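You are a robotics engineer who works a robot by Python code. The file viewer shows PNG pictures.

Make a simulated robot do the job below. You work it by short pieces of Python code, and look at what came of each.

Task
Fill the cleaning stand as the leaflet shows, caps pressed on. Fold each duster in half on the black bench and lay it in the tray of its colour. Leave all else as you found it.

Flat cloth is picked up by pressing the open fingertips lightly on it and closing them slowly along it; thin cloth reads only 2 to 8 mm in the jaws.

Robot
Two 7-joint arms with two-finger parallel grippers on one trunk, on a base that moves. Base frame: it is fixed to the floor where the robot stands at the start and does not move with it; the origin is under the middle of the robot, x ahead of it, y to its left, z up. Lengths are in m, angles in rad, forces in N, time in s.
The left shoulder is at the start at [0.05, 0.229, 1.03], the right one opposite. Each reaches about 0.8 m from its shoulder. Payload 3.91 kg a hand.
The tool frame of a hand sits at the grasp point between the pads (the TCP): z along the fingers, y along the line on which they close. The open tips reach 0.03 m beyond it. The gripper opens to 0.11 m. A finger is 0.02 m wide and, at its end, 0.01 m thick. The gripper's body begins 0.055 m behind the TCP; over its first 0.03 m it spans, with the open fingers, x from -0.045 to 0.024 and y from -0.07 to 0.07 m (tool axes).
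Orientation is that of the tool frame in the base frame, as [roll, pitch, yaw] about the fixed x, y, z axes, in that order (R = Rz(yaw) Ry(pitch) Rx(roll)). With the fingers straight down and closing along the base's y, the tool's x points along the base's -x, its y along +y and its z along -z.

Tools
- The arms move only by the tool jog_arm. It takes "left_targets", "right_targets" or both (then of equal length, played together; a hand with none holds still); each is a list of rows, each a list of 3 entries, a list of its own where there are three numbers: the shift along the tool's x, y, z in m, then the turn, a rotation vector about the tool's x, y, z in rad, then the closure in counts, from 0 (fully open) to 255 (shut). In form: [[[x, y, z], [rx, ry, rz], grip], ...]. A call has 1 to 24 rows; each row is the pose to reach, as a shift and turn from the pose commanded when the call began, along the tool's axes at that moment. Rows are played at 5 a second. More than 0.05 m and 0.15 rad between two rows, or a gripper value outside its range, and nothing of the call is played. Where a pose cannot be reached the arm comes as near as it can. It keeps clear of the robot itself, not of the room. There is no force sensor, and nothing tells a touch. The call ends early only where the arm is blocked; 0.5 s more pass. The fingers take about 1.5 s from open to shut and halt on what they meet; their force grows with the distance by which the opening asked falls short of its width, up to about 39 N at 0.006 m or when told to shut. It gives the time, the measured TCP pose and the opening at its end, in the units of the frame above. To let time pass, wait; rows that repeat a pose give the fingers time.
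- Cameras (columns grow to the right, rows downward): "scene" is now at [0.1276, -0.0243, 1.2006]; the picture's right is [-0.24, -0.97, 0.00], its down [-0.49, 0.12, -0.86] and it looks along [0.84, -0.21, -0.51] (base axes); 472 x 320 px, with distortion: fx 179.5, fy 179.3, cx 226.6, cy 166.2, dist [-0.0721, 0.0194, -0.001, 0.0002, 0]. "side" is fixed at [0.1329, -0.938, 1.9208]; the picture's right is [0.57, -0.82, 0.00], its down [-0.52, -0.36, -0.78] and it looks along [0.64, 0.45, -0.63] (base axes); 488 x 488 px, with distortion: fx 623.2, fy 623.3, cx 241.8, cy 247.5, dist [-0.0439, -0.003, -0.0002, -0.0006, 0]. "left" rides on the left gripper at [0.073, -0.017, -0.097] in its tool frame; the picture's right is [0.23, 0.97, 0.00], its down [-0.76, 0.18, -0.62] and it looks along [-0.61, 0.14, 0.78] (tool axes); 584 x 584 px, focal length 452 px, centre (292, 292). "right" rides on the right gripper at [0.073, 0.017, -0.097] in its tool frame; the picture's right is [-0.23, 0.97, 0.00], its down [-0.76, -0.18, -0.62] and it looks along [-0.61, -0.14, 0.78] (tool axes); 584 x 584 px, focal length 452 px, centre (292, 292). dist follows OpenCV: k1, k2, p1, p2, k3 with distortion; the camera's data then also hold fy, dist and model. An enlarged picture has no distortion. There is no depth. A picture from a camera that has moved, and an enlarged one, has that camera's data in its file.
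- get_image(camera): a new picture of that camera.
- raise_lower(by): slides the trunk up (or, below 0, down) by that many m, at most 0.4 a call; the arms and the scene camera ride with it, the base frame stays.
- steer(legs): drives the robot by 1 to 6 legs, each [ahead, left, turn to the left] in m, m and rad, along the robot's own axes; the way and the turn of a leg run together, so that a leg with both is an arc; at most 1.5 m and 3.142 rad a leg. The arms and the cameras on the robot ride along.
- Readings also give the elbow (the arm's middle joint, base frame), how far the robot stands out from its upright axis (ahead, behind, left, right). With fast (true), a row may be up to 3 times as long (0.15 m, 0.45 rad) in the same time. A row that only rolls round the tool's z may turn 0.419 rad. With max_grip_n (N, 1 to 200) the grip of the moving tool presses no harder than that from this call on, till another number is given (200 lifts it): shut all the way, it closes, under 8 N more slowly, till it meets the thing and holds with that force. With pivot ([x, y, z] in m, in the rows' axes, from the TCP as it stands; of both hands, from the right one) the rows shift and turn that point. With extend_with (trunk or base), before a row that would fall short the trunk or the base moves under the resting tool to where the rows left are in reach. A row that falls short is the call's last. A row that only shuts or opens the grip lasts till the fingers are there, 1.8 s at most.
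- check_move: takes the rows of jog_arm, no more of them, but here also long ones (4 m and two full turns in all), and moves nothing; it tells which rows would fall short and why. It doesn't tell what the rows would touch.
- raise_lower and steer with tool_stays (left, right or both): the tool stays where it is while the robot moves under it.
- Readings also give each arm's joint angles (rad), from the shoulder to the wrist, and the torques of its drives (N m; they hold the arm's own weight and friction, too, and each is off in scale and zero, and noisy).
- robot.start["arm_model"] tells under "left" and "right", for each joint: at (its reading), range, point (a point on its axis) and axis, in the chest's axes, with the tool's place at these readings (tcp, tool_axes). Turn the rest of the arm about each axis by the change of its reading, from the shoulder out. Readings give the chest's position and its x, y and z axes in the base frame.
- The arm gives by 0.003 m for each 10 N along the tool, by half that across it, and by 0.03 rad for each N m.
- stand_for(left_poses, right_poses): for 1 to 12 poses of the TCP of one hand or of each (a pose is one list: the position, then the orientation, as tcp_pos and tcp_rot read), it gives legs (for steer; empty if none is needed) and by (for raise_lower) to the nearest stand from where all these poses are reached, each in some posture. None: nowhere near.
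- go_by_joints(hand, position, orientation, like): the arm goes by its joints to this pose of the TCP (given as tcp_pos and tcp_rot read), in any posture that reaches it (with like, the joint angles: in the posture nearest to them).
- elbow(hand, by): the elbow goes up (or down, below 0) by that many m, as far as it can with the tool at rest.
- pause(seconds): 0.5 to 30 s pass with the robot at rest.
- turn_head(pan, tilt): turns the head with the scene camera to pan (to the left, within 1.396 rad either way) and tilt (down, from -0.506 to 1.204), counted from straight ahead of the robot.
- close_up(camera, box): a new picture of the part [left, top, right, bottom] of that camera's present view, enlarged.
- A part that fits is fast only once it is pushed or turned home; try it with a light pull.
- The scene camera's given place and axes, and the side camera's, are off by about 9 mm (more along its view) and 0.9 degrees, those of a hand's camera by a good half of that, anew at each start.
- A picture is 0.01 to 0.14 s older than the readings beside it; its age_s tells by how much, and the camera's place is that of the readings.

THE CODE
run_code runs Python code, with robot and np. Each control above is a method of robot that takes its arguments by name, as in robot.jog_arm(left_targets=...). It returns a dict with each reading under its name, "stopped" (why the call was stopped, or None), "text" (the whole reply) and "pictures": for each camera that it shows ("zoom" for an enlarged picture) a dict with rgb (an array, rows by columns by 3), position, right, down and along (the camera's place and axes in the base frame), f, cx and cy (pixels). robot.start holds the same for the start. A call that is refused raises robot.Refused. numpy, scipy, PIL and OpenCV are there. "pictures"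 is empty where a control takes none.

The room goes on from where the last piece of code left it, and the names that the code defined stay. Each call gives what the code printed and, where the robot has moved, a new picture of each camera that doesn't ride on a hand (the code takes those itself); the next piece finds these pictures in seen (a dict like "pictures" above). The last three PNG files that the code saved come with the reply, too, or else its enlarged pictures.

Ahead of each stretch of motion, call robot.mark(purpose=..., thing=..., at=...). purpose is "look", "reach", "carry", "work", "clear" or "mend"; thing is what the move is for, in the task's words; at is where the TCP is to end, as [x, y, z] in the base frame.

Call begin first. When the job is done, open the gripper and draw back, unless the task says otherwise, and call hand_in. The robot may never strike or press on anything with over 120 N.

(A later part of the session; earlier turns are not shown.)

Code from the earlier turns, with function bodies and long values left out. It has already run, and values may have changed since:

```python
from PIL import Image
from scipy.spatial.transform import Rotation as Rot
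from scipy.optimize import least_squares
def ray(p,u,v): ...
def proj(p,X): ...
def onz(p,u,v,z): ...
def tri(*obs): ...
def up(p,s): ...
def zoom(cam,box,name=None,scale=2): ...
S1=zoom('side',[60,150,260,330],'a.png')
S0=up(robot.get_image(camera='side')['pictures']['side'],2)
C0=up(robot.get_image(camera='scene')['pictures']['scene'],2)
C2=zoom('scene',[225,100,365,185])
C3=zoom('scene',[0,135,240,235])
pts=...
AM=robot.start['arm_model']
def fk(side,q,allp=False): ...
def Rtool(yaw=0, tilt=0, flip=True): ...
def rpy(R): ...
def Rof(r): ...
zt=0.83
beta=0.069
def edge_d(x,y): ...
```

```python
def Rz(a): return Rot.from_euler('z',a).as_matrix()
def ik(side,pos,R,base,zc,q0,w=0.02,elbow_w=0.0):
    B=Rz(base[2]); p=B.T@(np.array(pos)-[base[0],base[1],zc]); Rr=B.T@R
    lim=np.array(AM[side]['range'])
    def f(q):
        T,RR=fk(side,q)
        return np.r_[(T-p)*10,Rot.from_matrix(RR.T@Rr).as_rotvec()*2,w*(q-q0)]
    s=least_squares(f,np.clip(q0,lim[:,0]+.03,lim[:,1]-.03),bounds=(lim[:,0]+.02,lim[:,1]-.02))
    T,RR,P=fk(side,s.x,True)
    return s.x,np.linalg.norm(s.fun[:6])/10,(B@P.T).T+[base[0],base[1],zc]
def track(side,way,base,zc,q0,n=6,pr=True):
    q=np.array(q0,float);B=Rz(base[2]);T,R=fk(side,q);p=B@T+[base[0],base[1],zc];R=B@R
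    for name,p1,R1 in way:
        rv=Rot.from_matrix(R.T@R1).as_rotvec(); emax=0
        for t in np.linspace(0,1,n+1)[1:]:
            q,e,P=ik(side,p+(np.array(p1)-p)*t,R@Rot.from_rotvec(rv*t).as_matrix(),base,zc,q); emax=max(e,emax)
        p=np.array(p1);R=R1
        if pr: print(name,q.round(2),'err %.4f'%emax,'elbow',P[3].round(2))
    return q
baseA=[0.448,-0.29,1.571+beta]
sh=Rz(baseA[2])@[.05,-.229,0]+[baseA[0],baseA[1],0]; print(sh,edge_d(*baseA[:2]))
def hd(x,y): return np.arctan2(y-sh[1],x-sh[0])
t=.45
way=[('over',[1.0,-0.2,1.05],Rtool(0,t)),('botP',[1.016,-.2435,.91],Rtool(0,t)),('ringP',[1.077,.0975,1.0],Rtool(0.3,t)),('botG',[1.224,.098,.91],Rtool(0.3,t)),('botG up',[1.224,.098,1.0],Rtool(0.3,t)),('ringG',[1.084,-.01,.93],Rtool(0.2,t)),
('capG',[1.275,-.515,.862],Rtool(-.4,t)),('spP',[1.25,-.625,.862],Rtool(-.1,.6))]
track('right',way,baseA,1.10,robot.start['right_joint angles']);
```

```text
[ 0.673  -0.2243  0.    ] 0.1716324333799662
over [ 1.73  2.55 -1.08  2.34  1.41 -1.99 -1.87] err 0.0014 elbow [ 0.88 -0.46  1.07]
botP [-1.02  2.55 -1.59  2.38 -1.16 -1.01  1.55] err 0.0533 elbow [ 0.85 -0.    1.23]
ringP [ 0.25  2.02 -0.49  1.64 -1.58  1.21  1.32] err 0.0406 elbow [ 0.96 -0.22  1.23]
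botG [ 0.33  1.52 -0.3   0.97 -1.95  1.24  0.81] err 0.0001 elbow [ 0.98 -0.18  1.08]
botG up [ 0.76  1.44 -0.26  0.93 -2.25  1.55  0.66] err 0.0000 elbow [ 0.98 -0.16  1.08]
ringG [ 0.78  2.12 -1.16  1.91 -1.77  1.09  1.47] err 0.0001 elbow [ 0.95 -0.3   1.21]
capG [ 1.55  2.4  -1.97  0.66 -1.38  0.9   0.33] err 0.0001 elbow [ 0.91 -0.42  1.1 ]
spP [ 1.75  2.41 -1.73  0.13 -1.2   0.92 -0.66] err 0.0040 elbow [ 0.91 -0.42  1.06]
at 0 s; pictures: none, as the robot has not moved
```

```python
# keep sharp start views for later measuring
K0={}
for n,b in dict(a=[130,100,210,160],b=[190,100,270,160],c=[100,110,180,170],d=[250,105,360,180],e=[55,150,160,215],f=[150,140,240,200],g=[215,135,300,190],h=[0,160,90,220]).items(): K0['sc_'+n]=zoom('scene',b)
for n,b in dict(a=[50,150,132,232],b=[130,165,212,247],c=[190,210,272,292],d=[70,220,152,302],e=[130,235,212,317],f=[295,255,377,337],g=[350,255,432,337]).items(): K0['si_'+n]=zoom('side',b)
ST=dict(robot.start)
def upd(r):
    for k,v in r.items():
        if k not in('pictures',): ST[k]=v
    return r
def arc_leg(cur,tgt):
    th=tgt[2]-cur[2]; d=Rz(-cur[2])[:2,:2]@(np.array(tgt[:2])-cur[:2])
    if abs(th)<1e-4: return [float(d[0]),float(d[1]),0.]
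    a,b=np.sin(th)/th,(1-np.cos(th))/th
    v=np.linalg.solve([[a,-b],[b,a]],d); return [float(v[0]),float(v[1]),float(th)]
robot.mark(purpose='reach',thing='pink bottle',at=[1.016,-0.243,0.91])
r=upd(robot.raise_lower(by=0.08))
leg=arc_leg(np.array(ST['robot x, y, heading']),[0.37,-0.295,1.64]);print(leg)
r=upd(robot.steer(legs=[leg]));print(r['text'])
r=upd(robot.turn_head(pan=-1.3,tilt=0.6));print(r['text'])
```

```text
[0.042040242882471324, -0.5254128985880415, 1.64]
clock: 6.7
left_tcp_pos: [0.0262, -0.0202, 1.1234]
left_tcp_rot: [3.14, 0.001, -1.501]
left_width: 0.1099
left_joint angles: [0.084, 2.072, 0.41, 2.119, -0.885, 1.684, -2.468]
left_joint torques: [4.41, 10.36, 4.48, -2.25, 0.04, -0.04, 0.0]
left_elbow: [-0.13, -0.2707, 1.267]
right_tcp_pos: [0.7181, 0.0373, 1.0487]
right_tcp_rot: [3.14, 0.001, -1.503]
right_width: 0.1098
right_joint angles: [0.229, 1.932, 0.047, 2.173, 2.023, -1.599, 0.574]
right_joint torques: [5.64, 6.57, 3.8, -1.91, -0.1, 0.09, 0.05]
right_elbow: [0.8841, -0.2134, 1.2214]
trunk travel left (down, up): [-0.33, 0.173]
robot x, y, heading: [0.3715, -0.2922, 1.644]
stands out: [0.353, 0.295, 0.572, 0.591]
chest position: [0.3684, -0.2938, 1.111]
chest axes: [[-0.0702, 0.9975, -0.0001], [-0.9975, -0.0702, -0.0003], [-0.0003, 0.0001, 1.0]]
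head pan, tilt: [-0.243, 0.532]
cut short: leg 1
clock: 8.4
left_tcp_pos: [0.0266, -0.0203, 1.1236]
left_tcp_rot: [3.14, 0.001, -1.501]
left_width: 0.1099
left_joint angles: [0.082, 2.072, 0.41, 2.119, -0.885, 1.684, -2.468]
left_joint torques: [4.75, 9.72, 4.55, -2.09, 0.02, -0.05, 0.01]
left_elbow: [-0.1296, -0.2775, 1.2684]
right_tcp_pos: [0.7185, 0.0373, 1.0486]
right_tcp_rot: [3.14, 0.001, -1.503]
right_width: 0.1098
right_joint angles: [0.229, 1.932, 0.047, 2.173, 2.023, -1.599, 0.576]
right_joint torques: [5.25, 7.15, 3.83, -1.98, -0.08, 0.09, 0.04]
right_elbow: [0.8841, -0.2134, 1.2214]
trunk travel left (down, up): [-0.33, 0.173]
robot x, y, heading: [0.3716, -0.2922, 1.644]
stands out: [0.353, 0.295, 0.571, 0.591]
chest position: [0.3687, -0.2939, 1.111]
chest axes: [[-0.0703, 0.9975, 0.0], [-0.9975, -0.0703, 0.0], [0.0, 0.0, 1.0]]
head pan, tilt: [-1.3, 0.6]
at 8 s; pictures: scene, side, 106_zoom.png, 107_zoom.png, 108_zoom.png
```

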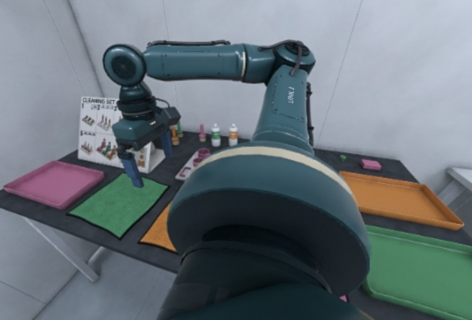

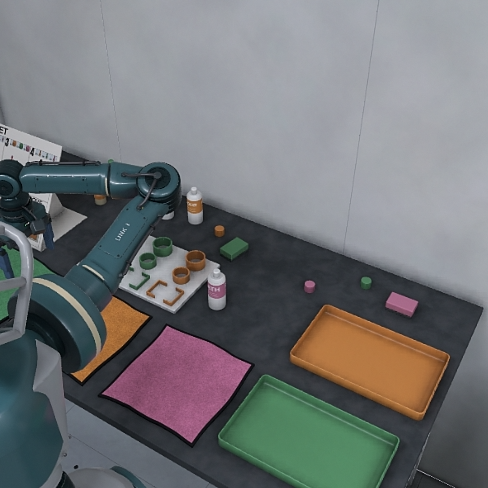

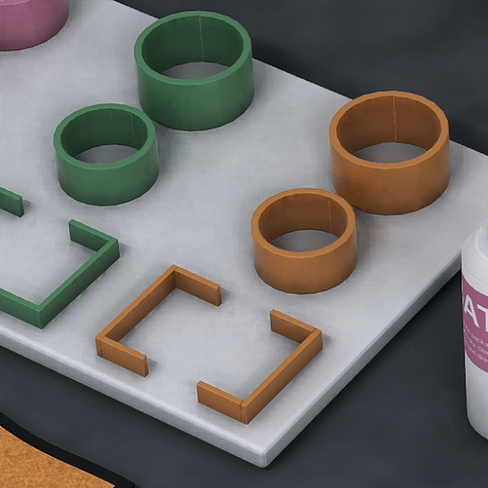

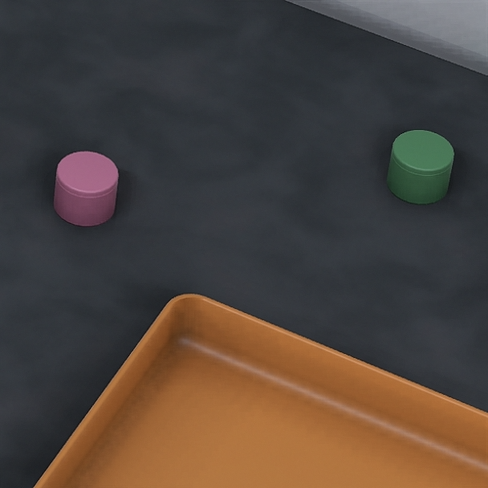

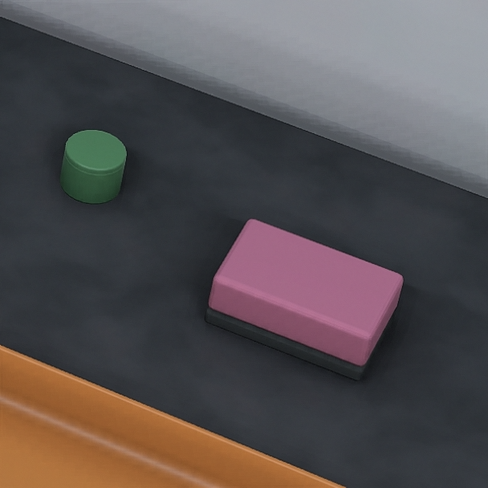

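```python
S3=zoom('side',[0,300,188,488],'a.png')
h0=up(robot.get_image(camera='right')['pictures']['right'],1.5);Image.fromarray(h0['rgb']).save('b.png')
print(r['stopped'])
b=ST['robot x, y, heading']
for d in [(0,-.1),(0,-.15),(0.1,-.1),(-.1,-.1),(0,0)]:
    p=Rz(b[2])@[d[0],d[1],0]+[b[0],b[1],0]
    print(d,[proj(S3,[p[0],p[1],z]).round(0) for z in (0.3,0.6,0.83,1.0)])
for y in [-.45,-.29,-.15]:
    rr=robot.stand_for(right_poses=[[1.23,y,0.92]+rpy(Rtool(0,0,False))]);print(rr['legs'],rr['by'])
```

```text
None
(0, -0.1) [array([ 542., 1500.]), array([ 442., 1196.]), array([344., 897.]), array([255., 625.])]
(0, -0.15) [array([ 610., 1407.]), array([ 521., 1097.]), array([435., 795.]), array([358., 522.])]
(0.1, -0.1) [array([ 386., 1389.]), array([ 268., 1079.]), array([152., 776.]), array([ 48., 502.])]
(-0.1, -0.1) [array([ 707., 1616.]), array([ 628., 1320.]), array([ 550., 1026.]), array([478., 757.])]
(0, 0) [array([ 398., 1698.]), array([ 272., 1407.]), array([ 146., 1118.]), array([ 30., 852.])]
[[-0.15, -0.075, 0.0], [0.0, 0.0, -0.262]] -0.2
None None
None None
at 8 s; pictures: scene, side, a.png, b.png
```

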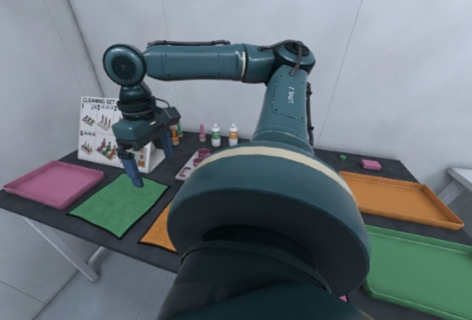

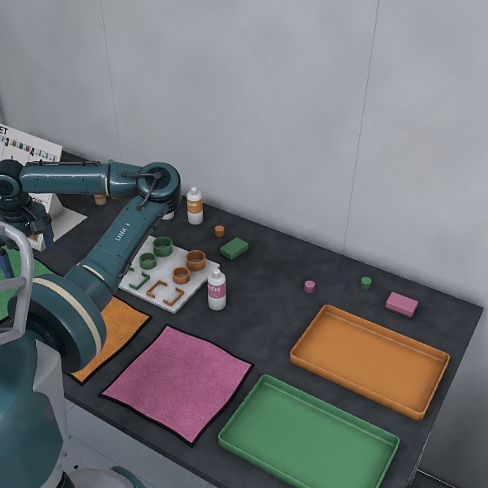

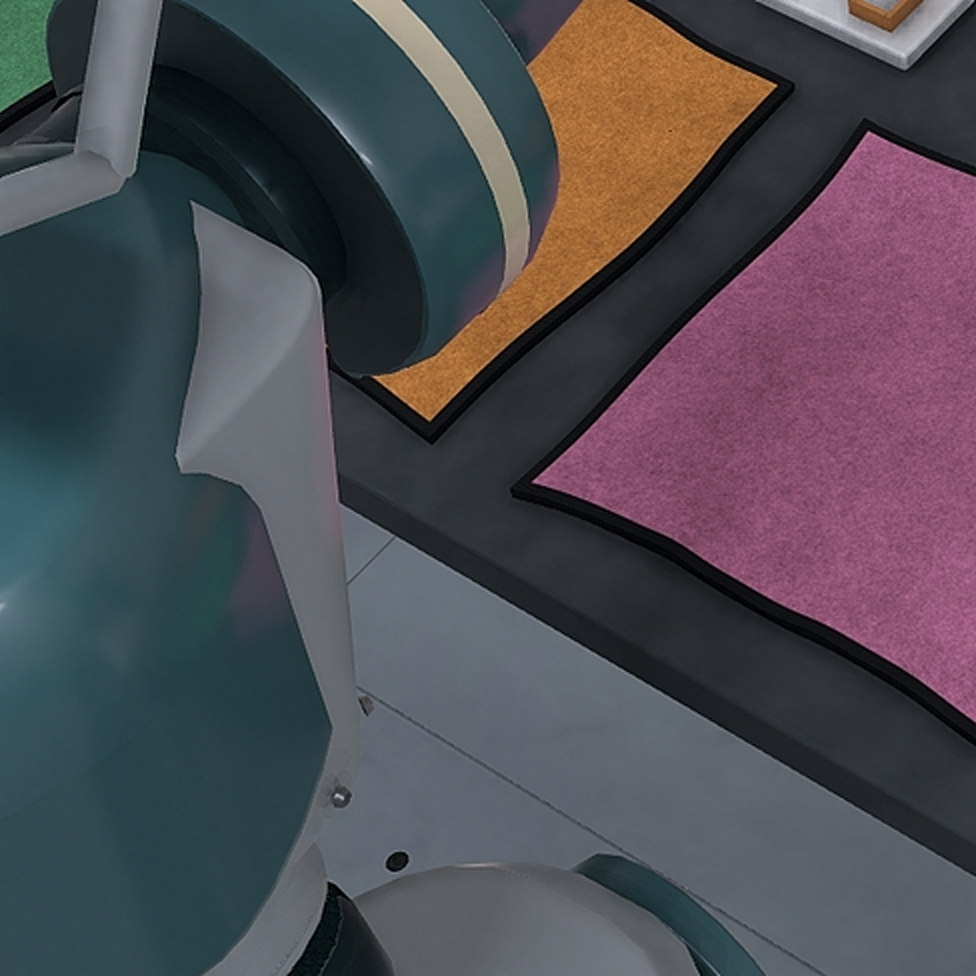

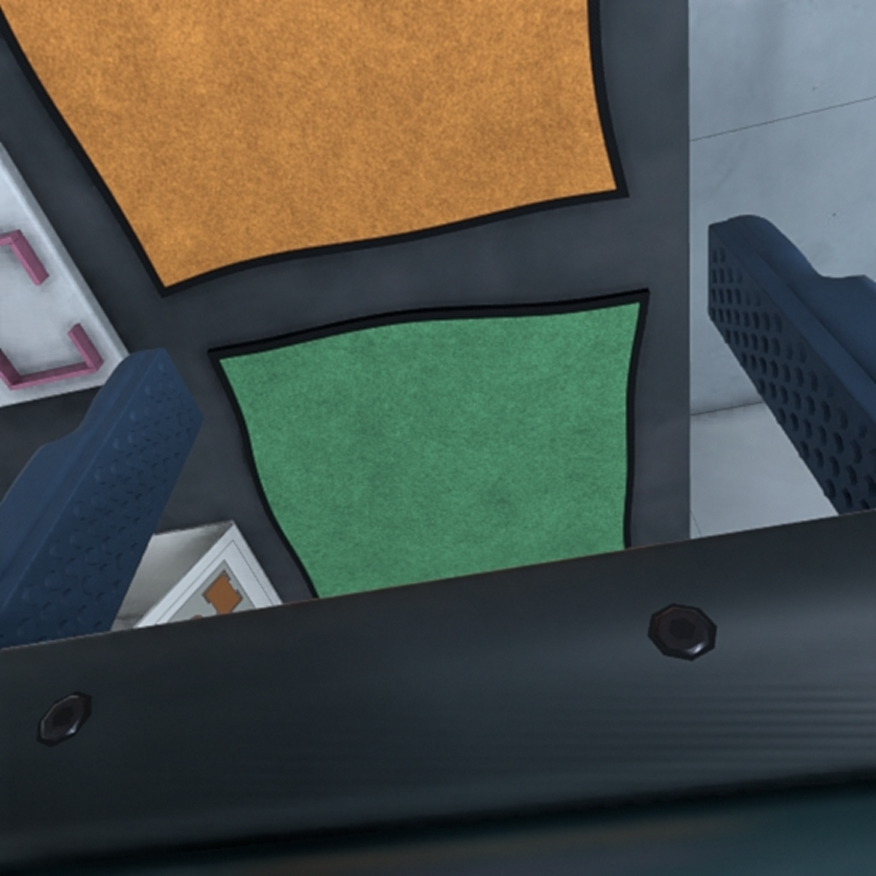

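```python
HP={}   # hand pictures with the tool pose
def tcp(side='right'): return np.array(ST[side+'_tcp_pos']),Rof(ST[side+'_tcp_rot'])
def snap(name,side='right',file=None,s=1.5,box=None):
    if box is None:
        r=robot.get_image(camera=side); p=r['pictures'][side]
    else:
        r=robot.close_up(camera=side,box=box); p=r['pictures']['zoom']
    p=up(p,s); p['tcp'],p['R']=tcp(side); p['side']=side; p['w']=ST[side+'_width']
    HP[name]=p
    if file: Image.fromarray(p['rgb']).save(file)
    return p
def cam_in_tool(p):
    R=p['R']; return R.T@(p['position']-p['tcp']), R.T@np.array([p['right'],p['down'],p['along']]).T
p=snap('h0'); print(cam_in_tool(p))
print(robot.get_image(camera='right').keys())
r=upd(robot.steer(legs=[[0.0,-0.075,0.0]]));print(r['text'])
p=snap('h1',file='a.png'); print(cam_in_tool(p))
CMD={s:tcp(s) for s in ['left','right']}
def rows_to(side,poses,start=None):
    p0,R0=start or CMD[side]
    return [[(R0.T@(np.array(p)-p0)).tolist(),Rot.from_matrix(R0.T@R).as_rotvec().tolist(),int(g)] for p,R,g in poses]
rr=robot.check_move(right_targets=rows_to('right',[([0.93,-0.1,1.07],Rtool(-0.7,.2),80),([0.98,-0.24,1.03],Rtool(0,.45),80),([1.016,-.2435,.91],Rtool(0,.45),80)]));print(rr['text'])
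```

```text
(array([ 0.0742,  0.0166, -0.0973]), array([[-0.2248, -0.7627, -0.6065],
       [ 0.9744, -0.1753, -0.1407],
       [ 0.001 , -0.6225,  0.7826]]))
dict_keys(['stopped', 'text', 'taken', 'pictures'])
clock: 9.9
left_tcp_pos: [0.1015, -0.0158, 1.1226]
left_tcp_rot: [3.14, 0.001, -1.501]
left_width: 0.1099
left_joint angles: [0.082, 2.072, 0.41, 2.119, -0.885, 1.684, -2.468]
left_joint torques: [5.03, 9.28, 4.62, -2.23, 0.05, -0.03, 0.02]
left_elbow: [-0.0542, -0.2682, 1.2643]
right_tcp_pos: [0.7933, 0.0421, 1.0487]
right_tcp_rot: [3.14, 0.001, -1.503]
right_width: 0.1098
right_joint angles: [0.229, 1.932, 0.047, 2.173, 2.023, -1.599, 0.576]
right_joint torques: [4.79, 7.53, 3.89, -1.87, -0.11, 0.07, 0.05]
right_elbow: [0.9597, -0.2089, 1.2208]
trunk travel left (down, up): [-0.33, 0.173]
robot x, y, heading: [0.4388, -0.2899, 1.645]
stands out: [0.353, 0.295, 0.571, 0.591]
chest position: [0.4447, -0.289, 1.1098]
chest axes: [[-0.0702, 0.9975, 0.0], [-0.9975, -0.0702, 0.0002], [0.0002, 0.0, 1.0]]
head pan, tilt: [-1.3, 0.6]
(array([ 0.0733,  0.0162, -0.0971]), array([[-0.2263, -0.7621, -0.6068],
       [ 0.974 , -0.1773, -0.1407],
       [-0.0003, -0.6228,  0.7824]]))
right hand would fall short: row 2, 3 (row 2: joint 2, 6 at its end (1 is at the shoulder); short by 0.045 m and 0.227 rad; another posture of the arm reaches the last pose; with extend_with the robot looks for a place from which the rows are in reach)
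at 10 s; pictures: scene, side, a.png
```

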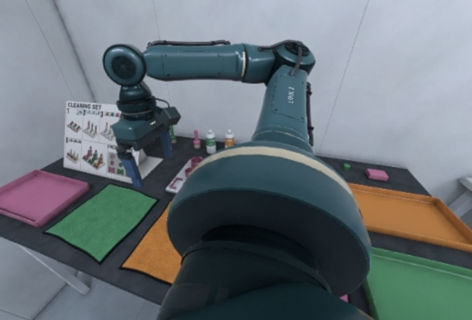

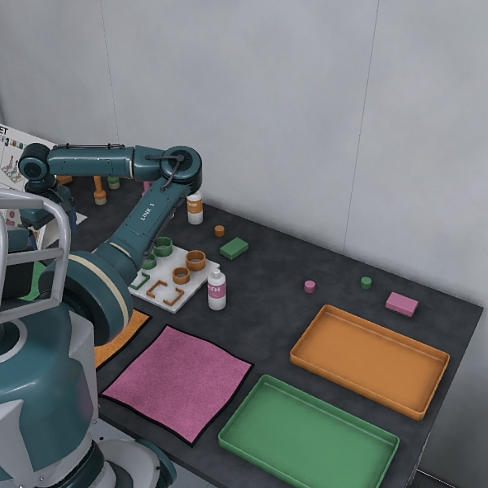

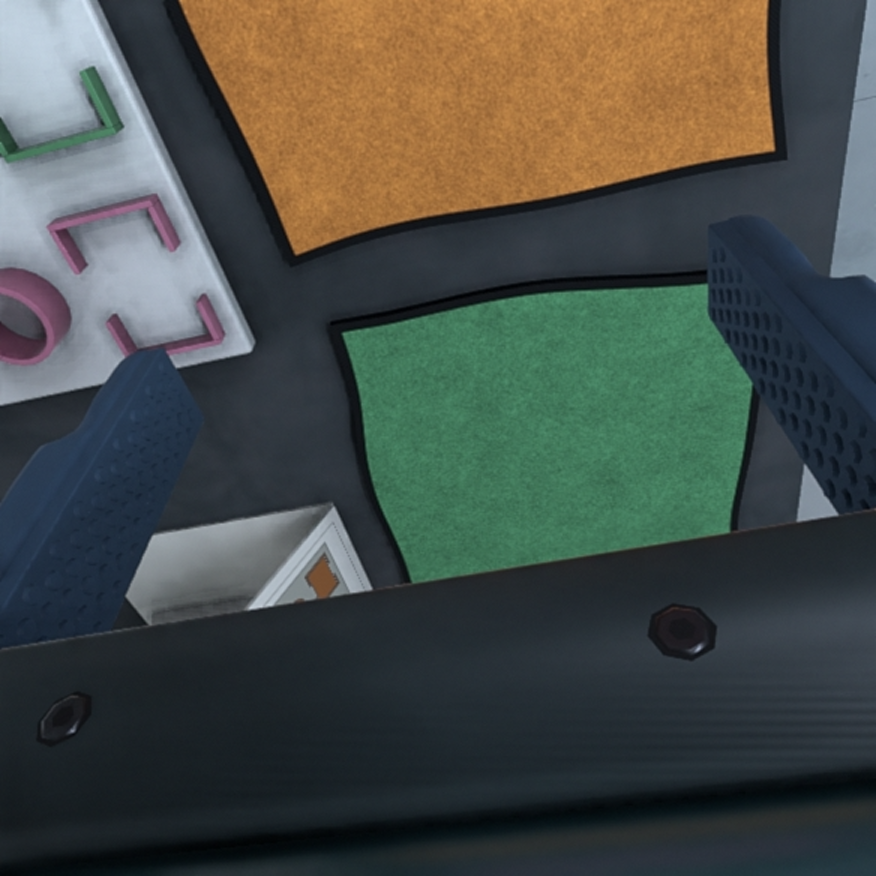

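```python
def G(w): return int(round(np.clip(255*(1-w/0.11),0,255)))
GRIP={'left':0,'right':0}
def dense(start,way,g0,blend=0.04,n=40):
    # way: (pos,R,grip or None,step or None); corners are rounded
    P=[np.array(start[0])]+[np.array(w[0],float) for w in way]; Rs=[start[1]]+[w[1] for w in way]
    gs=[g0]
    for w in way: gs.append(gs[-1] if len(w)<3 or w[2] is None else w[2])
    vs=[(w[3] if len(w)>3 and w[3] else 0.046) for w in way]
    m=len(way); L=[max(np.linalg.norm(P[i+1]-P[i]),1e-6) for i in range(m)]
    def at(i,t):
        rv=Rot.from_matrix(Rs[i].T@Rs[i+1]).as_rotvec()
        return P[i]+(P[i+1]-P[i])*t, Rs[i]@Rot.from_rotvec(rv*t).as_matrix(), gs[i]+(gs[i+1]-gs[i])*t
    def mix(a,b,t):
        return a[0]+(b[0]-a[0])*t, a[1]@Rot.from_rotvec(Rot.from_matrix(a[1].T@b[1]).as_rotvec()*t).as_matrix(), a[2]+(b[2]-a[2])*t
    bl=[0]+[min(blend if np.isscalar(blend) else blend[i],.45*L[i],.45*L[i+1]) for i in range(m-1)]+[0]
    out=[at(0,0)+(vs[0],)]
    for i in range(m):
        t0,t1=bl[i]/L[i],1-bl[i+1]/L[i]
        for t in np.linspace(t0,t1,n+1)[1:]: out.append(at(i,t)+(vs[i],))
        if i<m-1 and bl[i+1]>0:
            a,b,c=at(i,t1),at(i,1),at(i+1,bl[i+1]/L[i+1])
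            for t in np.linspace(0,1,n//2+1)[1:]: out.append(mix(mix(a,b,t),mix(b,c,t),t)+(vs[i]+(vs[i+1]-vs[i])*t,))
    return out
def costs(D,wmax=.138):
    return np.array([max(np.linalg.norm(b[0]-a[0])/b[3],np.linalg.norm(Rot.from_matrix(a[1].T@b[1]).as_rotvec())/wmax,1e-6) for a,b in zip(D,D[1:])])
def sample(D,s,ss):
    res=[]
    for x in ss:
        i=min(max(np.searchsorted(s,x)-1,0),len(D)-2); t=(x-s[i])/(s[i+1]-s[i]); a,b=D[i],D[i+1]
        res.append((a[0]+(b[0]-a[0])*t,a[1]@Rot.from_rotvec(Rot.from_matrix(a[1].T@b[1]).as_rotvec()*t).as_matrix(),int(round(a[2]+(b[2]-a[2])*t))))
    return res
def timing(T,ease=True):
    if ease and T>2:
        N=int(np.ceil(T+0.9)); w=np.ones(N); w[0]=.6; w[-1]=.5
    else: N=max(1,int(np.ceil(T-1e-6))); w=np.ones(N)
    return np.cumsum(w)/w.sum()*T
def plan(side,way,blend=.04,start=None,ease=True):
    D=dense(start or tcp(side),way,GRIP[side],blend); s=np.r_[0,np.cumsum(costs(D))]
    return sample(D,s,timing(s[-1],ease))
def brief(r,side):
    print(side,'t',r['clock'],'pos',r[side+'_tcp_pos'],'w',r[side+'_width'],'q',r[side+'_joint angles'],'elbow',r[side+'_elbow'],'chest z',r['chest position'][2],'stopped',r['stopped'])
    extra=[l for l in r['text'].split('\n') if l.split(':')[0] not in robot.start]
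    if extra: print('  !!',extra)
def check(side,way,blend=.04):
    poses=plan(side,way,blend)
    if len(poses)>24: poses=[poses[i] for i in np.unique(np.linspace(0,len(poses)-1,24).round().astype(int))]
    t=robot.check_move(**{side+'_targets':rows_to(side,poses,tcp(side))})['text']; print(len(poses),t); return t
def go(side,way,blend=.04,cmd=False,hold=0,ease=True,**kw):
    start=CMD[side] if cmd else tcp(side)
    poses=plan(side,way,blend,start,ease); poses+= [poses[-1]]*hold
    k=int(np.ceil(len(poses)/24)); n=int(np.ceil(len(poses)/k))
    for i in range(0,len(poses),n):
        ch=poses[i:i+n]
        r=upd(robot.jog_arm(**{side+'_targets':rows_to(side,ch,start)},**kw))
        start=ch[-1][:2]; CMD[side]=start; GRIP[side]=ch[-1][2]
        if r['stopped'] or 'short' in r['text']: break
    brief(r,side); p,R=tcp(side)
    print('  err',(p-start[0]).round(4),Rot.from_matrix(R@start[1].T).as_rotvec().round(4))
    return r
def grip(side,g,n=1,**kw):
    r=upd(robot.jog_arm(**{side+'_targets':[[[0,0,0],[0,0,0],int(g)]]*n},**kw)); GRIP[side]=int(g); brief(r,side); return r
Rv=Rtool(-1.0,0)
w1=[([0.97,-0.12,1.06],Rtool(-1.25,0),G(.085))]
w2=[([1.016,-.2435,1.02],Rv,G(.075))]
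w3=[([1.016,-.2435,.915],Rv),([1.016,-.2435,1.0],Rv),([1.077,.0975,1.0],Rtool(-.4,0)),([1.077,.0975,.93],Rtool(-.4,0))]
check('right',w1+w2+w3,0.0)
```

```text
23 right hand would fall short: row 9, 10, 11, 12, 13 (row 9: joint 2, 6 at its end (1 is at the shoulder); short by 0.022 m and 0.035 rad; another posture of the arm reaches the last pose; with extend_with the robot looks for a place from which the rows are in reach)
at 10 s; pictures: scene, side
```

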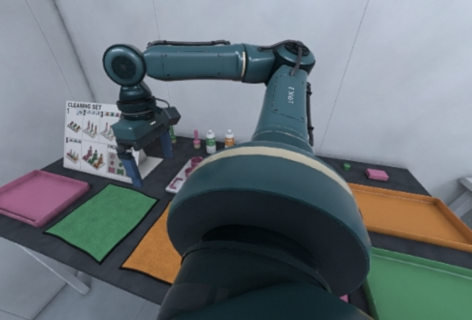

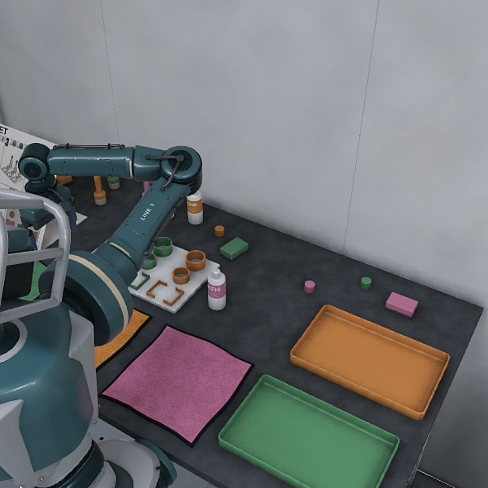

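```python
for yaw,t in [(-1.57,.3),(-1.57,.45),(-1.9,.35),(-1.9,.45)]:
    Rv=Rtool(yaw,t)
    w=[([0.98,-0.12,1.04],Rtool(yaw,t*.6),G(.085)),([1.016,-.235,1.0],Rv,G(.075)),([1.016,-.2435,.915],Rv),([1.016,-.2435,1.0],Rv),([1.077,.0975,1.0],Rtool(-.6,t)),([1.077,.0975,.93],Rtool(-.6,t))]
    print(yaw,t);check('right',w,0.0)
Rv=Rtool(-1.57,.45);t=.45
track('right',[('a',[0.98,-0.12,1.04],Rtool(-1.57,.27)),('b',[1.016,-.235,1.0],Rv),('c',[1.016,-.2435,.915],Rv),('d',[1.077,.0975,1.0],Rtool(-.6,t))],[.445,-.289,1.641],1.11,ST['right_joint angles']);
```

```text
-1.57 0.3
22 every row is in reach
-1.57 0.45
22 every row is in reach
-1.9 0.35
24 every row is in reach
-1.9 0.45
24 every row is in reach
a [ 0.84  2.38 -0.96  2.    2.   -1.68 -0.19] err 0.0000 elbow [ 0.91 -0.36  1.26]
b [ 0.91  2.54 -1.31  2.02  1.82 -1.63 -0.43] err 0.0000 elbow [ 0.87 -0.4   1.27]
c [ 0.95  2.44 -1.56  2.04  1.67 -1.43 -0.34] err 0.0000 elbow [ 0.9  -0.39  1.24]
d [ 1.45  1.46 -1.23  1.34  1.09 -1.99 -1.16] err 0.0002 elbow [ 0.97 -0.15  1.11]
at 10 s; pictures: scene, side
```

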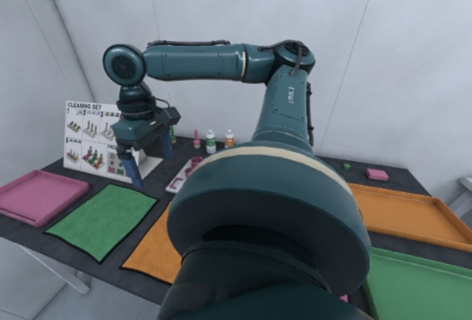

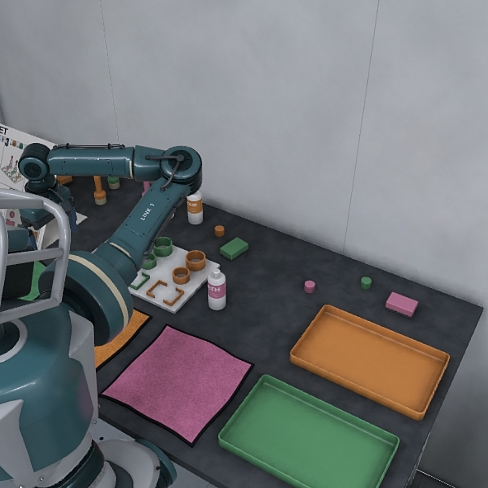

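```python
robot.mark(purpose='reach',thing='pink bottle',at=[1.016,-0.243,0.915])
go('right',[([0.985,-0.09,1.04],Rtool(-1.55,.18),G(.09))])
snap('h2',file='a.png')
go('right',[([1.016,-0.225,1.005],Rtool(-1.57,.3),G(.075))])
snap('h3',file='b.png');
```

```text
right t 11.8 pos [0.9852, -0.0891, 1.0407] w 0.09 q [0.876, 2.307, -0.932, 1.951, 1.986, -1.66, -0.178] elbow [0.9205, -0.3479, 1.2409] chest z 1.1094 stopped None
  !! ["right joints allow a turn about the tool's z of: [3.316, -2.793]"]
  err [0.0002 0.0009 0.0007] [ 0.0029  0.0036 -0.0016]
right t 13.5 pos [1.0174, -0.2255, 1.0056] w 0.0745 q [1.11, 2.56, -1.293, 2.019, 1.787, -1.689, -0.445] elbow [0.8695, -0.4277, 1.2263] chest z 1.1095 stopped None
  !! ["right joints allow a turn about the tool's z of: [3.316, -2.443]"]
  err [ 0.0014 -0.0005  0.0006] [-0.002  -0.0034  0.0011]
at 14 s; pictures: scene, side, a.png, b.png
```

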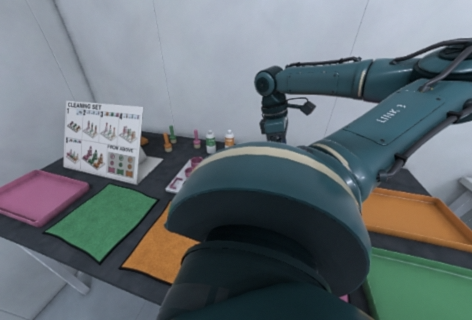

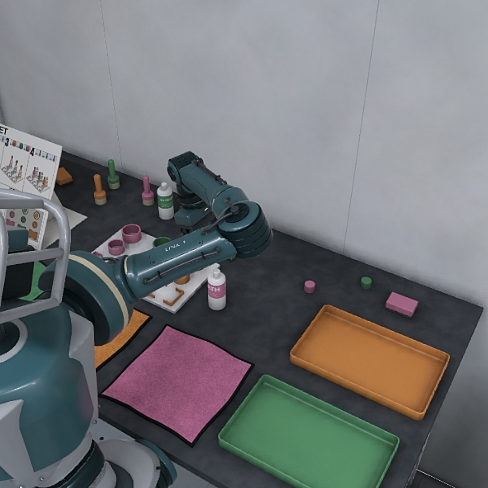

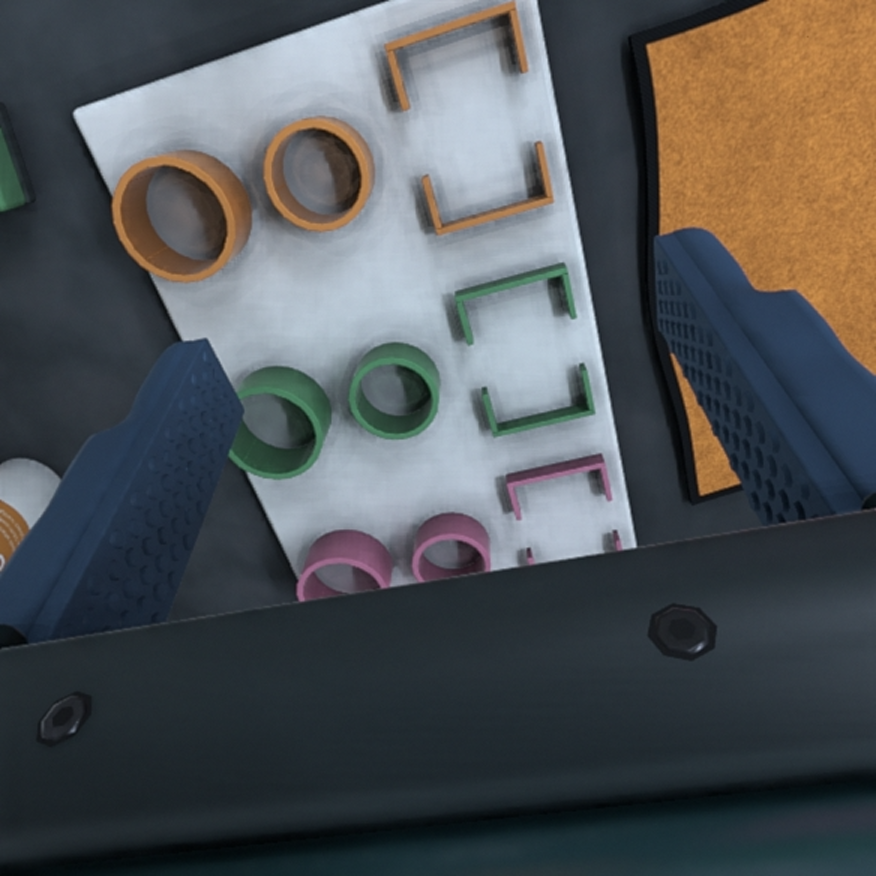

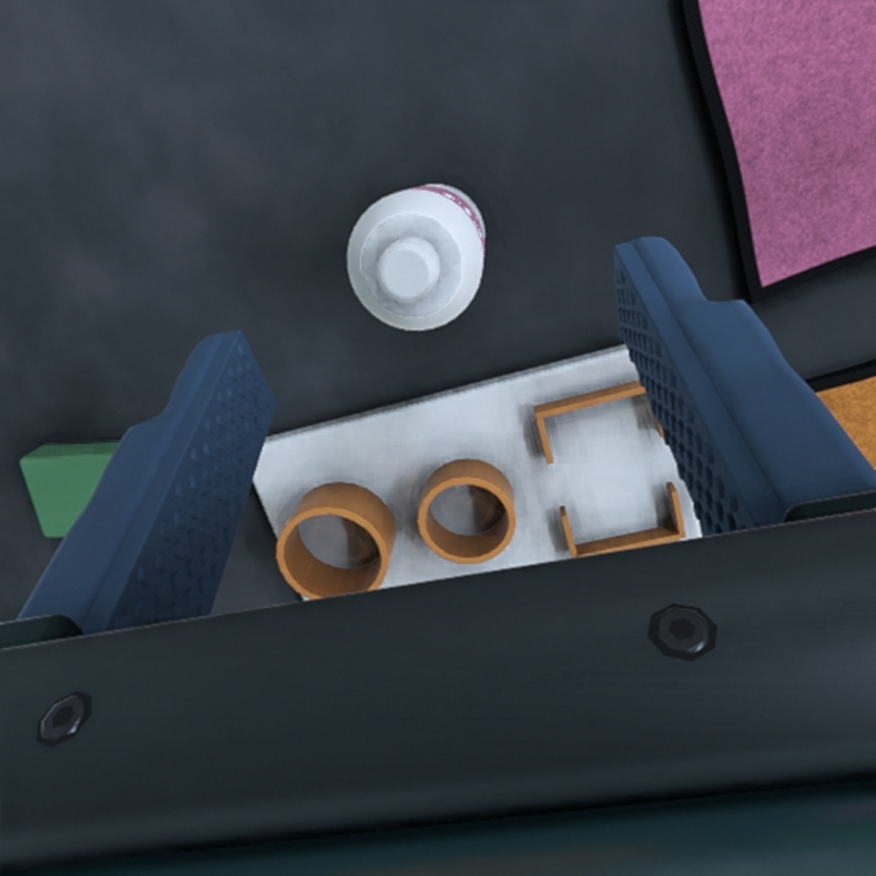

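```python
X0={'right':(np.array([0.073,0.017,-0.097]),None),'left':(np.array([0.073,-0.017,-0.097]),None)}
def ortho(M): U,_,V=np.linalg.svd(M); return U@V
X0['right']=(np.mean([cam_in_tool(HP[k])[0] for k in ['h0','h1','h2','h3']],0),ortho(np.mean([cam_in_tool(HP[k])[1] for k in ['h0','h1','h2','h3']],0)))
print(X0['right'])
Mr=np.diag([1,-1,1]); X0['left']=(Mr@X0['right'][0],Mr@X0['right'][1]@np.diag([-1,1,1]))
CAL={k:np.zeros(6) for k in ['right','left','side','scene']}
def cor(p,cal=None,dp=None):
    cal=cal or CAL; q=dict(p)
    if 'side' in p:
        s=p['side']; c=cal[s]; R=p['R']; T=p['tcp']
        if dp is not None: T=T+dp[:3]; R=Rot.from_rotvec(dp[3:]).as_matrix()@R
        q['position']=T+R@(X0[s][0]+c[:3]); M=R@Rot.from_rotvec(c[3:]).as_matrix()@X0[s][1]
    else:
        s='side' if p['position'][2]>1.8 else 'scene'; c=cal[s]
        M=ortho(np.array([p['right'],p['down'],p['along']]).T)
        q['position']=p['position']+M@c[:3]; M=M@Rot.from_rotvec(c[3:]).as_matrix()
    q['right'],q['down'],q['along']=M.T
    return q
OBS={k:list(v) for k,v in pts.items() if k not in('spongeG','spongeP')}
def add(name,**kw):
    for k,uv in kw.items(): OBS.setdefault(name,[]).append((HP[k],)+tuple(uv))
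add('dO BL in',h0=(168,285),h1=(296,255))
add('dO FL in',h0=(617,188),h1=(774,151),h2=(697,495))
add('dG BR in',h0=(220,360),h1=(343,334))
add('dO BR in',h2=(646,44)); OBS['dO BR in'].append((S1,438,862))
OBS['dO BL in'].append((S1,89,694))
add('dP BL in',h3=(762,287)); OBS['dP BL in'].append((S1,524,906))
add('stand BR top',h2=(74,111)); add('stand FL top',h1=(253,352))
add('ringO',h2=(175.5,223),h3=(332.5,554)); add('sringO',h2=(317,179.5),h3=(465.5,520))
add('ringG',h2=(274,435)); add('sringG',h2=(391.5,399)); add('sringP',h2=(450.5,558))
add('fO BR',h2=(385,46),h3=(535,408)); OBS['fO BR'].append((S1,607,736))
add('fO BL',h2=(437,235),h3=(574,559)); OBS['fO BL'].append((S1,487,680))
add('fO FL',h2=(553,202),h3=(684,538)); OBS['fO FL'].append((S1,422,738))
add('fG FL',h1=(121,130),h2=(594,414)); OBS['fG FL'].append((S1,260,665))
add('fG BL',h1=(4,161),h2=(494,437)); OBS['fG BL'].append((S1,327,607))
add('fP BR',h1=(48,229),h2=(506,484)); OBS['fP BR'].append((S1,283,592))
add('bottleP top',h3=(406,271))
FING={'right':[('h0',1,'a',709,226),('h2',1,'a',654,237),('h3',1,'a',614,245),('h0',1,'b',709,314),('h2',1,'b',656,332),('h3',1,'b',617,337),
 ('h0',-1,'a',165,349),('h2',-1,'a',207,338),('h3',-1,'a',241,331),('h0',-1,'b',203,415),('h2',-1,'b',243,409),('h3',-1,'b',274,405)],'left':[]}
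PT={}; DP={}
def bundle(pr=True):
    global FG
    names=[k for k,v in OBS.items() if len(v)>1]; cams=list(CAL)
    pics={}
    for k in names:
        for p,u,v in OBS[k]: pics[id(p)]=p
    hk=sorted({tuple(p['tcp']) for p in pics.values() if 'side' in p})
    x0=np.r_[np.concatenate([CAL[c] for c in cams]),[.009,.03,-.009,.03,0],np.zeros(6*len(hk)),np.concatenate([tri(*[(cor(p),u,v) for p,u,v in OBS[k]])[0] for k in names])]
    n0=24+5+6*len(hk)
    def f(x,det=False):
        cal={c:x[6*i:6*i+6] for i,c in enumerate(cams)}; fg=x[24:29]; dp={k:x[29+6*i:35+6*i] for i,k in enumerate(hk)}
        cp={i:cor(p,cal,dp[tuple(p['tcp'])] if 'side' in p else None) for i,p in pics.items()}
        res=[];D=[]
        for j,k in enumerate(names):
            for p,u,v in OBS[k]:
                e=proj(cp[id(p)],x[n0+3*j:n0+3*j+3])-(u,v); res+=list(e/1.5); D.append((k,u,v,e))
        for s in FING:
            for h,sg,ab,u,v in FING[s]:
                p=HP[h]; xz=fg[:2] if ab=='a' else fg[2:4]
                e=proj(cor(p,cal),p['tcp']+p['R']@[xz[0],sg*(p['w']/2+fg[4]),xz[1]])-(u,v); res+=list(e/2); D.append((h+ab,u,v,e))
        res+=[(fg[0]+fg[2])/.0007,(fg[0]-.009)/.002,(fg[1]-.0295)/.001,(fg[1]-fg[3])/.0005,fg[4]/.001]
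        for c in cams: res+=list(cal[c]/np.array([.003]*3+[.005]*3 if c in X0 else [.007]*3+[.01]*3))
        for k in hk: res+=list(dp[k]/np.array([.0004]*3+[.0012]*3))
        return D if det else np.array(res)
    s=least_squares(f,x0,loss='soft_l1',f_scale=2,x_scale=.001)
    for i,c in enumerate(cams): CAL[c]=s.x[6*i:6*i+6]
    for j,k in enumerate(names): PT[k]=s.x[n0+3*j:n0+3*j+3]
    for i,k in enumerate(hk): DP[k]=s.x[29+6*i:35+6*i]
    FG=s.x[24:29]; sd=np.sqrt(np.diag(np.linalg.inv(s.jac.T@s.jac)))
    if pr:
        for i,c in enumerate(cams): print(c,CAL[c],'+-',sd[6*i:6*i+6])
        print('fing',FG)
        for j,k in enumerate(names): print(k,PT[k],'+-',sd[n0+3*j:n0+3*j+3])
    D=f(s.x,True); print('rms',np.sqrt(np.mean([d[3]@d[3] for d in D])),[(d[0],d[1],d[2],d[3].round(1)) for d in D if np.linalg.norm(d[3])>3.5])
bundle()
```

```text
(array([ 0.0738,  0.0165, -0.0962]), array([[-0.2262, -0.7621, -0.6066],
       [ 0.9741, -0.1767, -0.1412],
       [ 0.0004, -0.6228,  0.7824]]))
right [-0.0053  0.0013  0.0011 -0.0012 -0.0013  0.0067] +- [0.001  0.0007 0.0017 0.0038 0.004  0.0026]
left [ 0. -0. -0.  0. -0. -0.] +- [0.003 0.003 0.003 0.005 0.005 0.005]
side [-0.0001  0.0023 -0.0009 -0.0073  0.0034 -0.0022] +- [0.0051 0.0057 0.0042 0.0036 0.0033 0.0036]
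scene [ 0.0044  0.0056  0.0024 -0.0241 -0.0117  0.002 ] +- [0.0042 0.0051 0.004  0.0054 0.0044 0.0051]
fing [ 0.0097  0.0292 -0.0096  0.029   0.0011]
stand FL top [0.9165 0.1536 0.8126] +- [0.0017 0.0021 0.003 ]
stand FR top [ 0.9378 -0.1744  0.8095] +- [0.0017 0.0015 0.0029]
stand BR top [ 1.1461 -0.162   0.8098] +- [0.0016 0.0013 0.0031]
bottleG top [1.2443 0.1113 0.914 ] +- [0.0029 0.0024 0.0033]
bottleO top [1.2753 0.0256 0.9138] +- [0.0029 0.0022 0.0033]
bottleP top [ 1.0295 -0.2396  0.9118] +- [0.0007 0.0009 0.0027]
brushO top [1.1793 0.3219 0.8989] +- [0.0034 0.0034 0.0037]
brushG top [1.2664 0.3492 0.8982] +- [0.0039 0.0038 0.004 ]
brushP top [1.2637 0.2005 0.8961] +- [0.0034 0.003  0.0036]
capO top [ 1.2661 -0.0708  0.8182] +- [0.0028 0.002  0.0036]
capP top [ 1.2131 -0.4028  0.8161] +- [0.0026 0.0017 0.004 ]
capG top [ 1.3132 -0.5166  0.8144] +- [0.0035 0.0019 0.0047]
ringP [1.0932 0.11   0.8414] +- [0.0023 0.0022 0.0031]
ringG [1.0979 0.0004 0.842 ] +- [0.0016 0.0016 0.0029]
ringO [ 1.1069 -0.1091  0.8397] +- [0.0012 0.0013 0.0028]
sringP [1.0256 0.1045 0.836 ] +- [0.0014 0.0019 0.0027]
sringG [ 1.034  -0.0036  0.8351] +- [0.0012 0.0015 0.0027]
sringO [ 1.0408 -0.1132  0.8343] +- [0.001  0.0012 0.0026]
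dusO BL [0.8794 0.1102 0.8062] +- [0.0019 0.0021 0.0029]
dusO BR [ 0.8974 -0.1372  0.8027] +- [0.0016 0.0016 0.0028]
dusP BL [ 0.8981 -0.1815  0.804 ] +- [0.0016 0.0016 0.0029]
dusG BR [0.8694 0.148  0.8062] +- [0.002  0.0023 0.003 ]
dusO FL [0.6293 0.0985 0.8037] +- [0.0029 0.0029 0.0039]
dusO FR [ 0.6475 -0.1474  0.8006] +- [0.0025 0.0024 0.0037]
dusP FL [ 0.6464 -0.1984  0.8003] +- [0.0024 0.0022 0.0035]
dusP FR [ 0.667  -0.4454  0.7982] +- [0.0024 0.0022 0.0042]
dusP BR [ 0.9175 -0.4289  0.8022] +- [0.0025 0.0018 0.0038]
bench BR [ 1.4166 -0.802   0.7913] +- [0.0057 0.0029 0.0064]
leaf base [1.0956 0.2977 0.8042] +- [0.0031 0.0032 0.0038]
dO BL in [0.8772 0.1061 0.8038] +- [0.0017 0.002  0.0034]
dO FL in [-0.0372  1.2949 -2.4352] +- [0.0518 0.0809 0.2079]
dG BR in [0.8648 0.1545 0.8069] +- [0.0025 0.0038 0.0068]
dO BR in [ 0.8905 -0.1334  0.8047] +- [0.0011 0.0013 0.0025]
dP BL in [ 0.8923 -0.188   0.8043] +- [0.0011 0.0013 0.0025]
fO BR [ 0.9998 -0.1564  0.8206] +- [0.0009 0.0012 0.0026]
fO BL [ 0.9946 -0.0769  0.8235] +- [0.001  0.0014 0.0027]
fO FL [ 0.9405 -0.08    0.8242] +- [0.001  0.0013 0.0025]
fG FL [0.9326 0.0298 0.8232] +- [0.0012 0.0015 0.0025]
fG BL [0.9875 0.0318 0.8265] +- [0.0012 0.0015 0.0026]
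fP BR [0.9866 0.0652 0.8221] +- [0.0013 0.0016 0.0028]
rms 21.633073753621375 [('sringP', 450.5, 558, array([0.1, 5.3])), ('dO FL in', 774, 151, array([-140.1,   32. ])), ('dO FL in', 697, 495, array([   1.9, -174.9])), ('h2b', 656, 332, array([ 1.9, -5.6])), ('h3b', 617, 337, array([ 3.1, -2.9]))]
at 14 s; pictures: none, as the robot has not moved
```

```python
OBS['dO FL in'].pop(); add('dO BL in',h2=(697,495))
OBS['sringP'].pop()
FING['right']=[f for f in FING['right'] if not(f[2]=='b' and f[1]==1 and f[0]!='h0')]
FLAT=[['stand FL top','stand FR top','stand BR top'],['bottleG top','bottleO top','bottleP top'],['brushO top','brushG top','brushP top'],['capO top','capP top','capG top'],['ringP','ringG','ringO'],['sringP','sringG','sringO'],['fO BR','fO BL','fO FL','fG FL','fG BL','fP BR'],['dO BL in','dO FL in','dG BR in','dO BR in','dP BL in']]
import inspect
def bundle(pr=True):
    global FG
    names=[k for k,v in OBS.items() if len(v)>1]; cams=list(CAL)
    pics={}
    for k in names:
        for p,u,v in OBS[k]: pics[id(p)]=p
    hk=sorted({tuple(p['tcp']) for p in pics.values() if 'side' in p})
    x0=np.r_[np.concatenate([CAL[c] for c in cams]),[.009,.03,-.009,.03,0],np.zeros(6*len(hk)),np.concatenate([tri(*[(cor(p),u,v) for p,u,v in OBS[k]])[0] for k in names])]
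    n0=24+5+6*len(hk)
    def f(x,det=False):
        cal={c:x[6*i:6*i+6] for i,c in enumerate(cams)}; fg=x[24:29]; dp={k:x[29+6*i:35+6*i] for i,k in enumerate(hk)}
        cp={i:cor(p,cal,dp[tuple(p['tcp'])] if 'side' in p else None) for i,p in pics.items()}
        res=[];D=[]
        for j,k in enumerate(names):
            for p,u,v in OBS[k]:
                e=proj(cp[id(p)],x[n0+3*j:n0+3*j+3])-(u,v); res+=list(e/1.5); D.append((k,u,v,e))
        for s in FING:
            for h,sg,ab,u,v in FING[s]:
                p=HP[h]; xz=fg[:2] if ab=='a' else fg[2:4]
                e=proj(cor(p,cal),p['tcp']+p['R']@[xz[0],sg*(p['w']/2+fg[4]),xz[1]])-(u,v); res+=list(e/2); D.append((h+ab,u,v,e))
        res+=[(fg[0]+fg[2])/.0007,(fg[0]-.009)/.002,(fg[1]-.0295)/.001,(fg[1]-fg[3])/.0005,fg[4]/.001]
        for c in cams: res+=list(cal[c]/np.array([.003]*3+[.005]*3 if c in X0 else [.007]*3+[.012]*3))
        for k in hk: res+=list(dp[k]/np.array([.0004]*3+[.0012]*3))
        for g in FLAT:
            z=np.array([x[n0+3*names.index(k)+2] for k in g if k in names]); res+=list((z-z.mean())/.0006)
        return D if det else np.array(res)
    s=least_squares(f,x0,loss='soft_l1',f_scale=2,x_scale=.001)
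    for i,c in enumerate(cams): CAL[c]=s.x[6*i:6*i+6]
    for j,k in enumerate(names): PT[k]=s.x[n0+3*j:n0+3*j+3]
    for i,k in enumerate(hk): DP[k]=s.x[29+6*i:35+6*i]
    FG=s.x[24:29]; sd=np.sqrt(np.diag(np.linalg.inv(s.jac.T@s.jac)))
    for i,c in enumerate(cams): print(c,CAL[c],'+-',sd[6*i:6*i+6])
    print('fing',FG)
    for j,k in enumerate(names):
        if pr is True or (pr and any(a in k for a in pr)): print(k,PT[k],'+-',sd[n0+3*j:n0+3*j+3])
    D=f(s.x,True); print('rms',np.sqrt(np.mean([d[3]@d[3] for d in D])),[(d[0],d[1],d[2],d[3].round(1)) for d in D if np.linalg.norm(d[3])>3.5])
bundle()
snap('h3z',file='a.png',box=[200,90,360,250],s=1.5);
```

```text
right [-0.0056  0.001   0.0006 -0.0029  0.0017  0.007 ] +- [0.001  0.0007 0.0016 0.0037 0.0039 0.0024]
left [ 0. -0.  0. -0.  0. -0.] +- [0.003 0.003 0.003 0.005 0.005 0.005]
side [-0.0023  0.0009 -0.0015 -0.0078  0.0048 -0.0051] +- [0.005  0.005  0.0041 0.0031 0.0032 0.0025]
scene [ 0.0045  0.0047 -0.0013 -0.0242 -0.0099 -0.0036] +- [0.004  0.0039 0.0031 0.0038 0.0039 0.0025]
fing [ 0.0095  0.0294 -0.0094  0.0292  0.0013]
stand FL top [0.9168 0.1538 0.811 ] +- [0.0014 0.0018 0.0025]
stand FR top [ 0.9372 -0.1755  0.8109] +- [0.0014 0.0014 0.0025]
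stand BR top [ 1.1455 -0.1628  0.811 ] +- [0.0014 0.0012 0.0025]
bottleG top [1.2449 0.1122 0.9133] +- [0.0023 0.002  0.0025]
bottleO top [1.2761 0.0264 0.9133] +- [0.0023 0.0018 0.0026]
bottleP top [ 1.0293 -0.24    0.9132] +- [0.0007 0.0009 0.0025]
brushO top [1.1813 0.3244 0.896 ] +- [0.0029 0.0028 0.0028]
brushG top [1.268  0.3513 0.8958] +- [0.0032 0.003  0.0028]
brushP top [1.2637 0.2011 0.8957] +- [0.0028 0.0024 0.0028]
capO top [ 1.2666 -0.0707  0.8183] +- [0.0026 0.0019 0.0031]
capP top [ 1.2127 -0.4035  0.8183] +- [0.0022 0.0016 0.0031]
capG top [ 1.3117 -0.5175  0.8182] +- [0.0027 0.0018 0.0031]
ringP [1.0933 0.1101 0.8409] +- [0.0019 0.0019 0.0026]
ringG [1.0985 0.0003 0.8411] +- [0.0014 0.0015 0.0026]
ringO [ 1.1063 -0.11    0.8408] +- [0.0011 0.0012 0.0025]
sringP [1.0268 0.106  0.8351] +- [0.0017 0.0018 0.0025]
sringG [ 1.034 -0.004  0.835] +- [0.0012 0.0014 0.0024]
sringO [ 1.0405 -0.1139  0.835 ] +- [0.0009 0.0011 0.0024]
dusO BL [0.8797 0.1102 0.8051] +- [0.0019 0.002  0.0027]
dusO BR [ 0.8971 -0.1382  0.8035] +- [0.0016 0.0015 0.0027]
dusP BL [ 0.8977 -0.1826  0.8052] +- [0.0016 0.0015 0.0027]
dusG BR [0.8698 0.1483 0.8047] +- [0.002  0.0022 0.0028]
dusO FL [0.6295 0.0984 0.8022] +- [0.0028 0.0028 0.0036]
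dusO FR [ 0.6471 -0.1489  0.8014] +- [0.0024 0.0022 0.0034]
dusP FL [ 0.6458 -0.2002  0.8015] +- [0.0022 0.0019 0.0031]
dusP FR [ 0.6658 -0.4475  0.8015] +- [0.0022 0.0019 0.0032]
dusP BR [ 0.9165 -0.4303  0.8052] +- [0.0024 0.0017 0.0031]
bench BR [ 1.4151 -0.8024  0.7962] +- [0.0053 0.0029 0.0046]
leaf base [1.0967 0.2989 0.8019] +- [0.0028 0.0028 0.0031]
dO BL in [0.8769 0.1051 0.8043] +- [0.0012 0.0016 0.0023]
dO FL in [0.6359 0.0929 0.8045] +- [0.0012 0.0016 0.0023]
dG BR in [0.8653 0.1548 0.8046] +- [0.0014 0.0018 0.0023]
dO BR in [ 0.8904 -0.134   0.8047] +- [0.001  0.0012 0.0023]
dP BL in [ 0.8923 -0.1884  0.8046] +- [0.0011 0.0012 0.0023]
fO BR [ 0.9994 -0.1573  0.823 ] +- [0.0009 0.0011 0.0023]
fO BL [ 0.9946 -0.0775  0.8235] +- [0.0009 0.0012 0.0023]
fO FL [ 0.9404 -0.0803  0.8237] +- [0.0009 0.0012 0.0023]
fG FL [0.9324 0.0291 0.8234] +- [0.0011 0.0014 0.0023]
fG BL [0.9884 0.0321 0.824 ] +- [0.0012 0.0014 0.0023]
fP BR [0.986  0.0641 0.8232] +- [0.0012 0.0015 0.0023]
rms 1.1881080707068212 []
at 14 s; pictures: a.png
```

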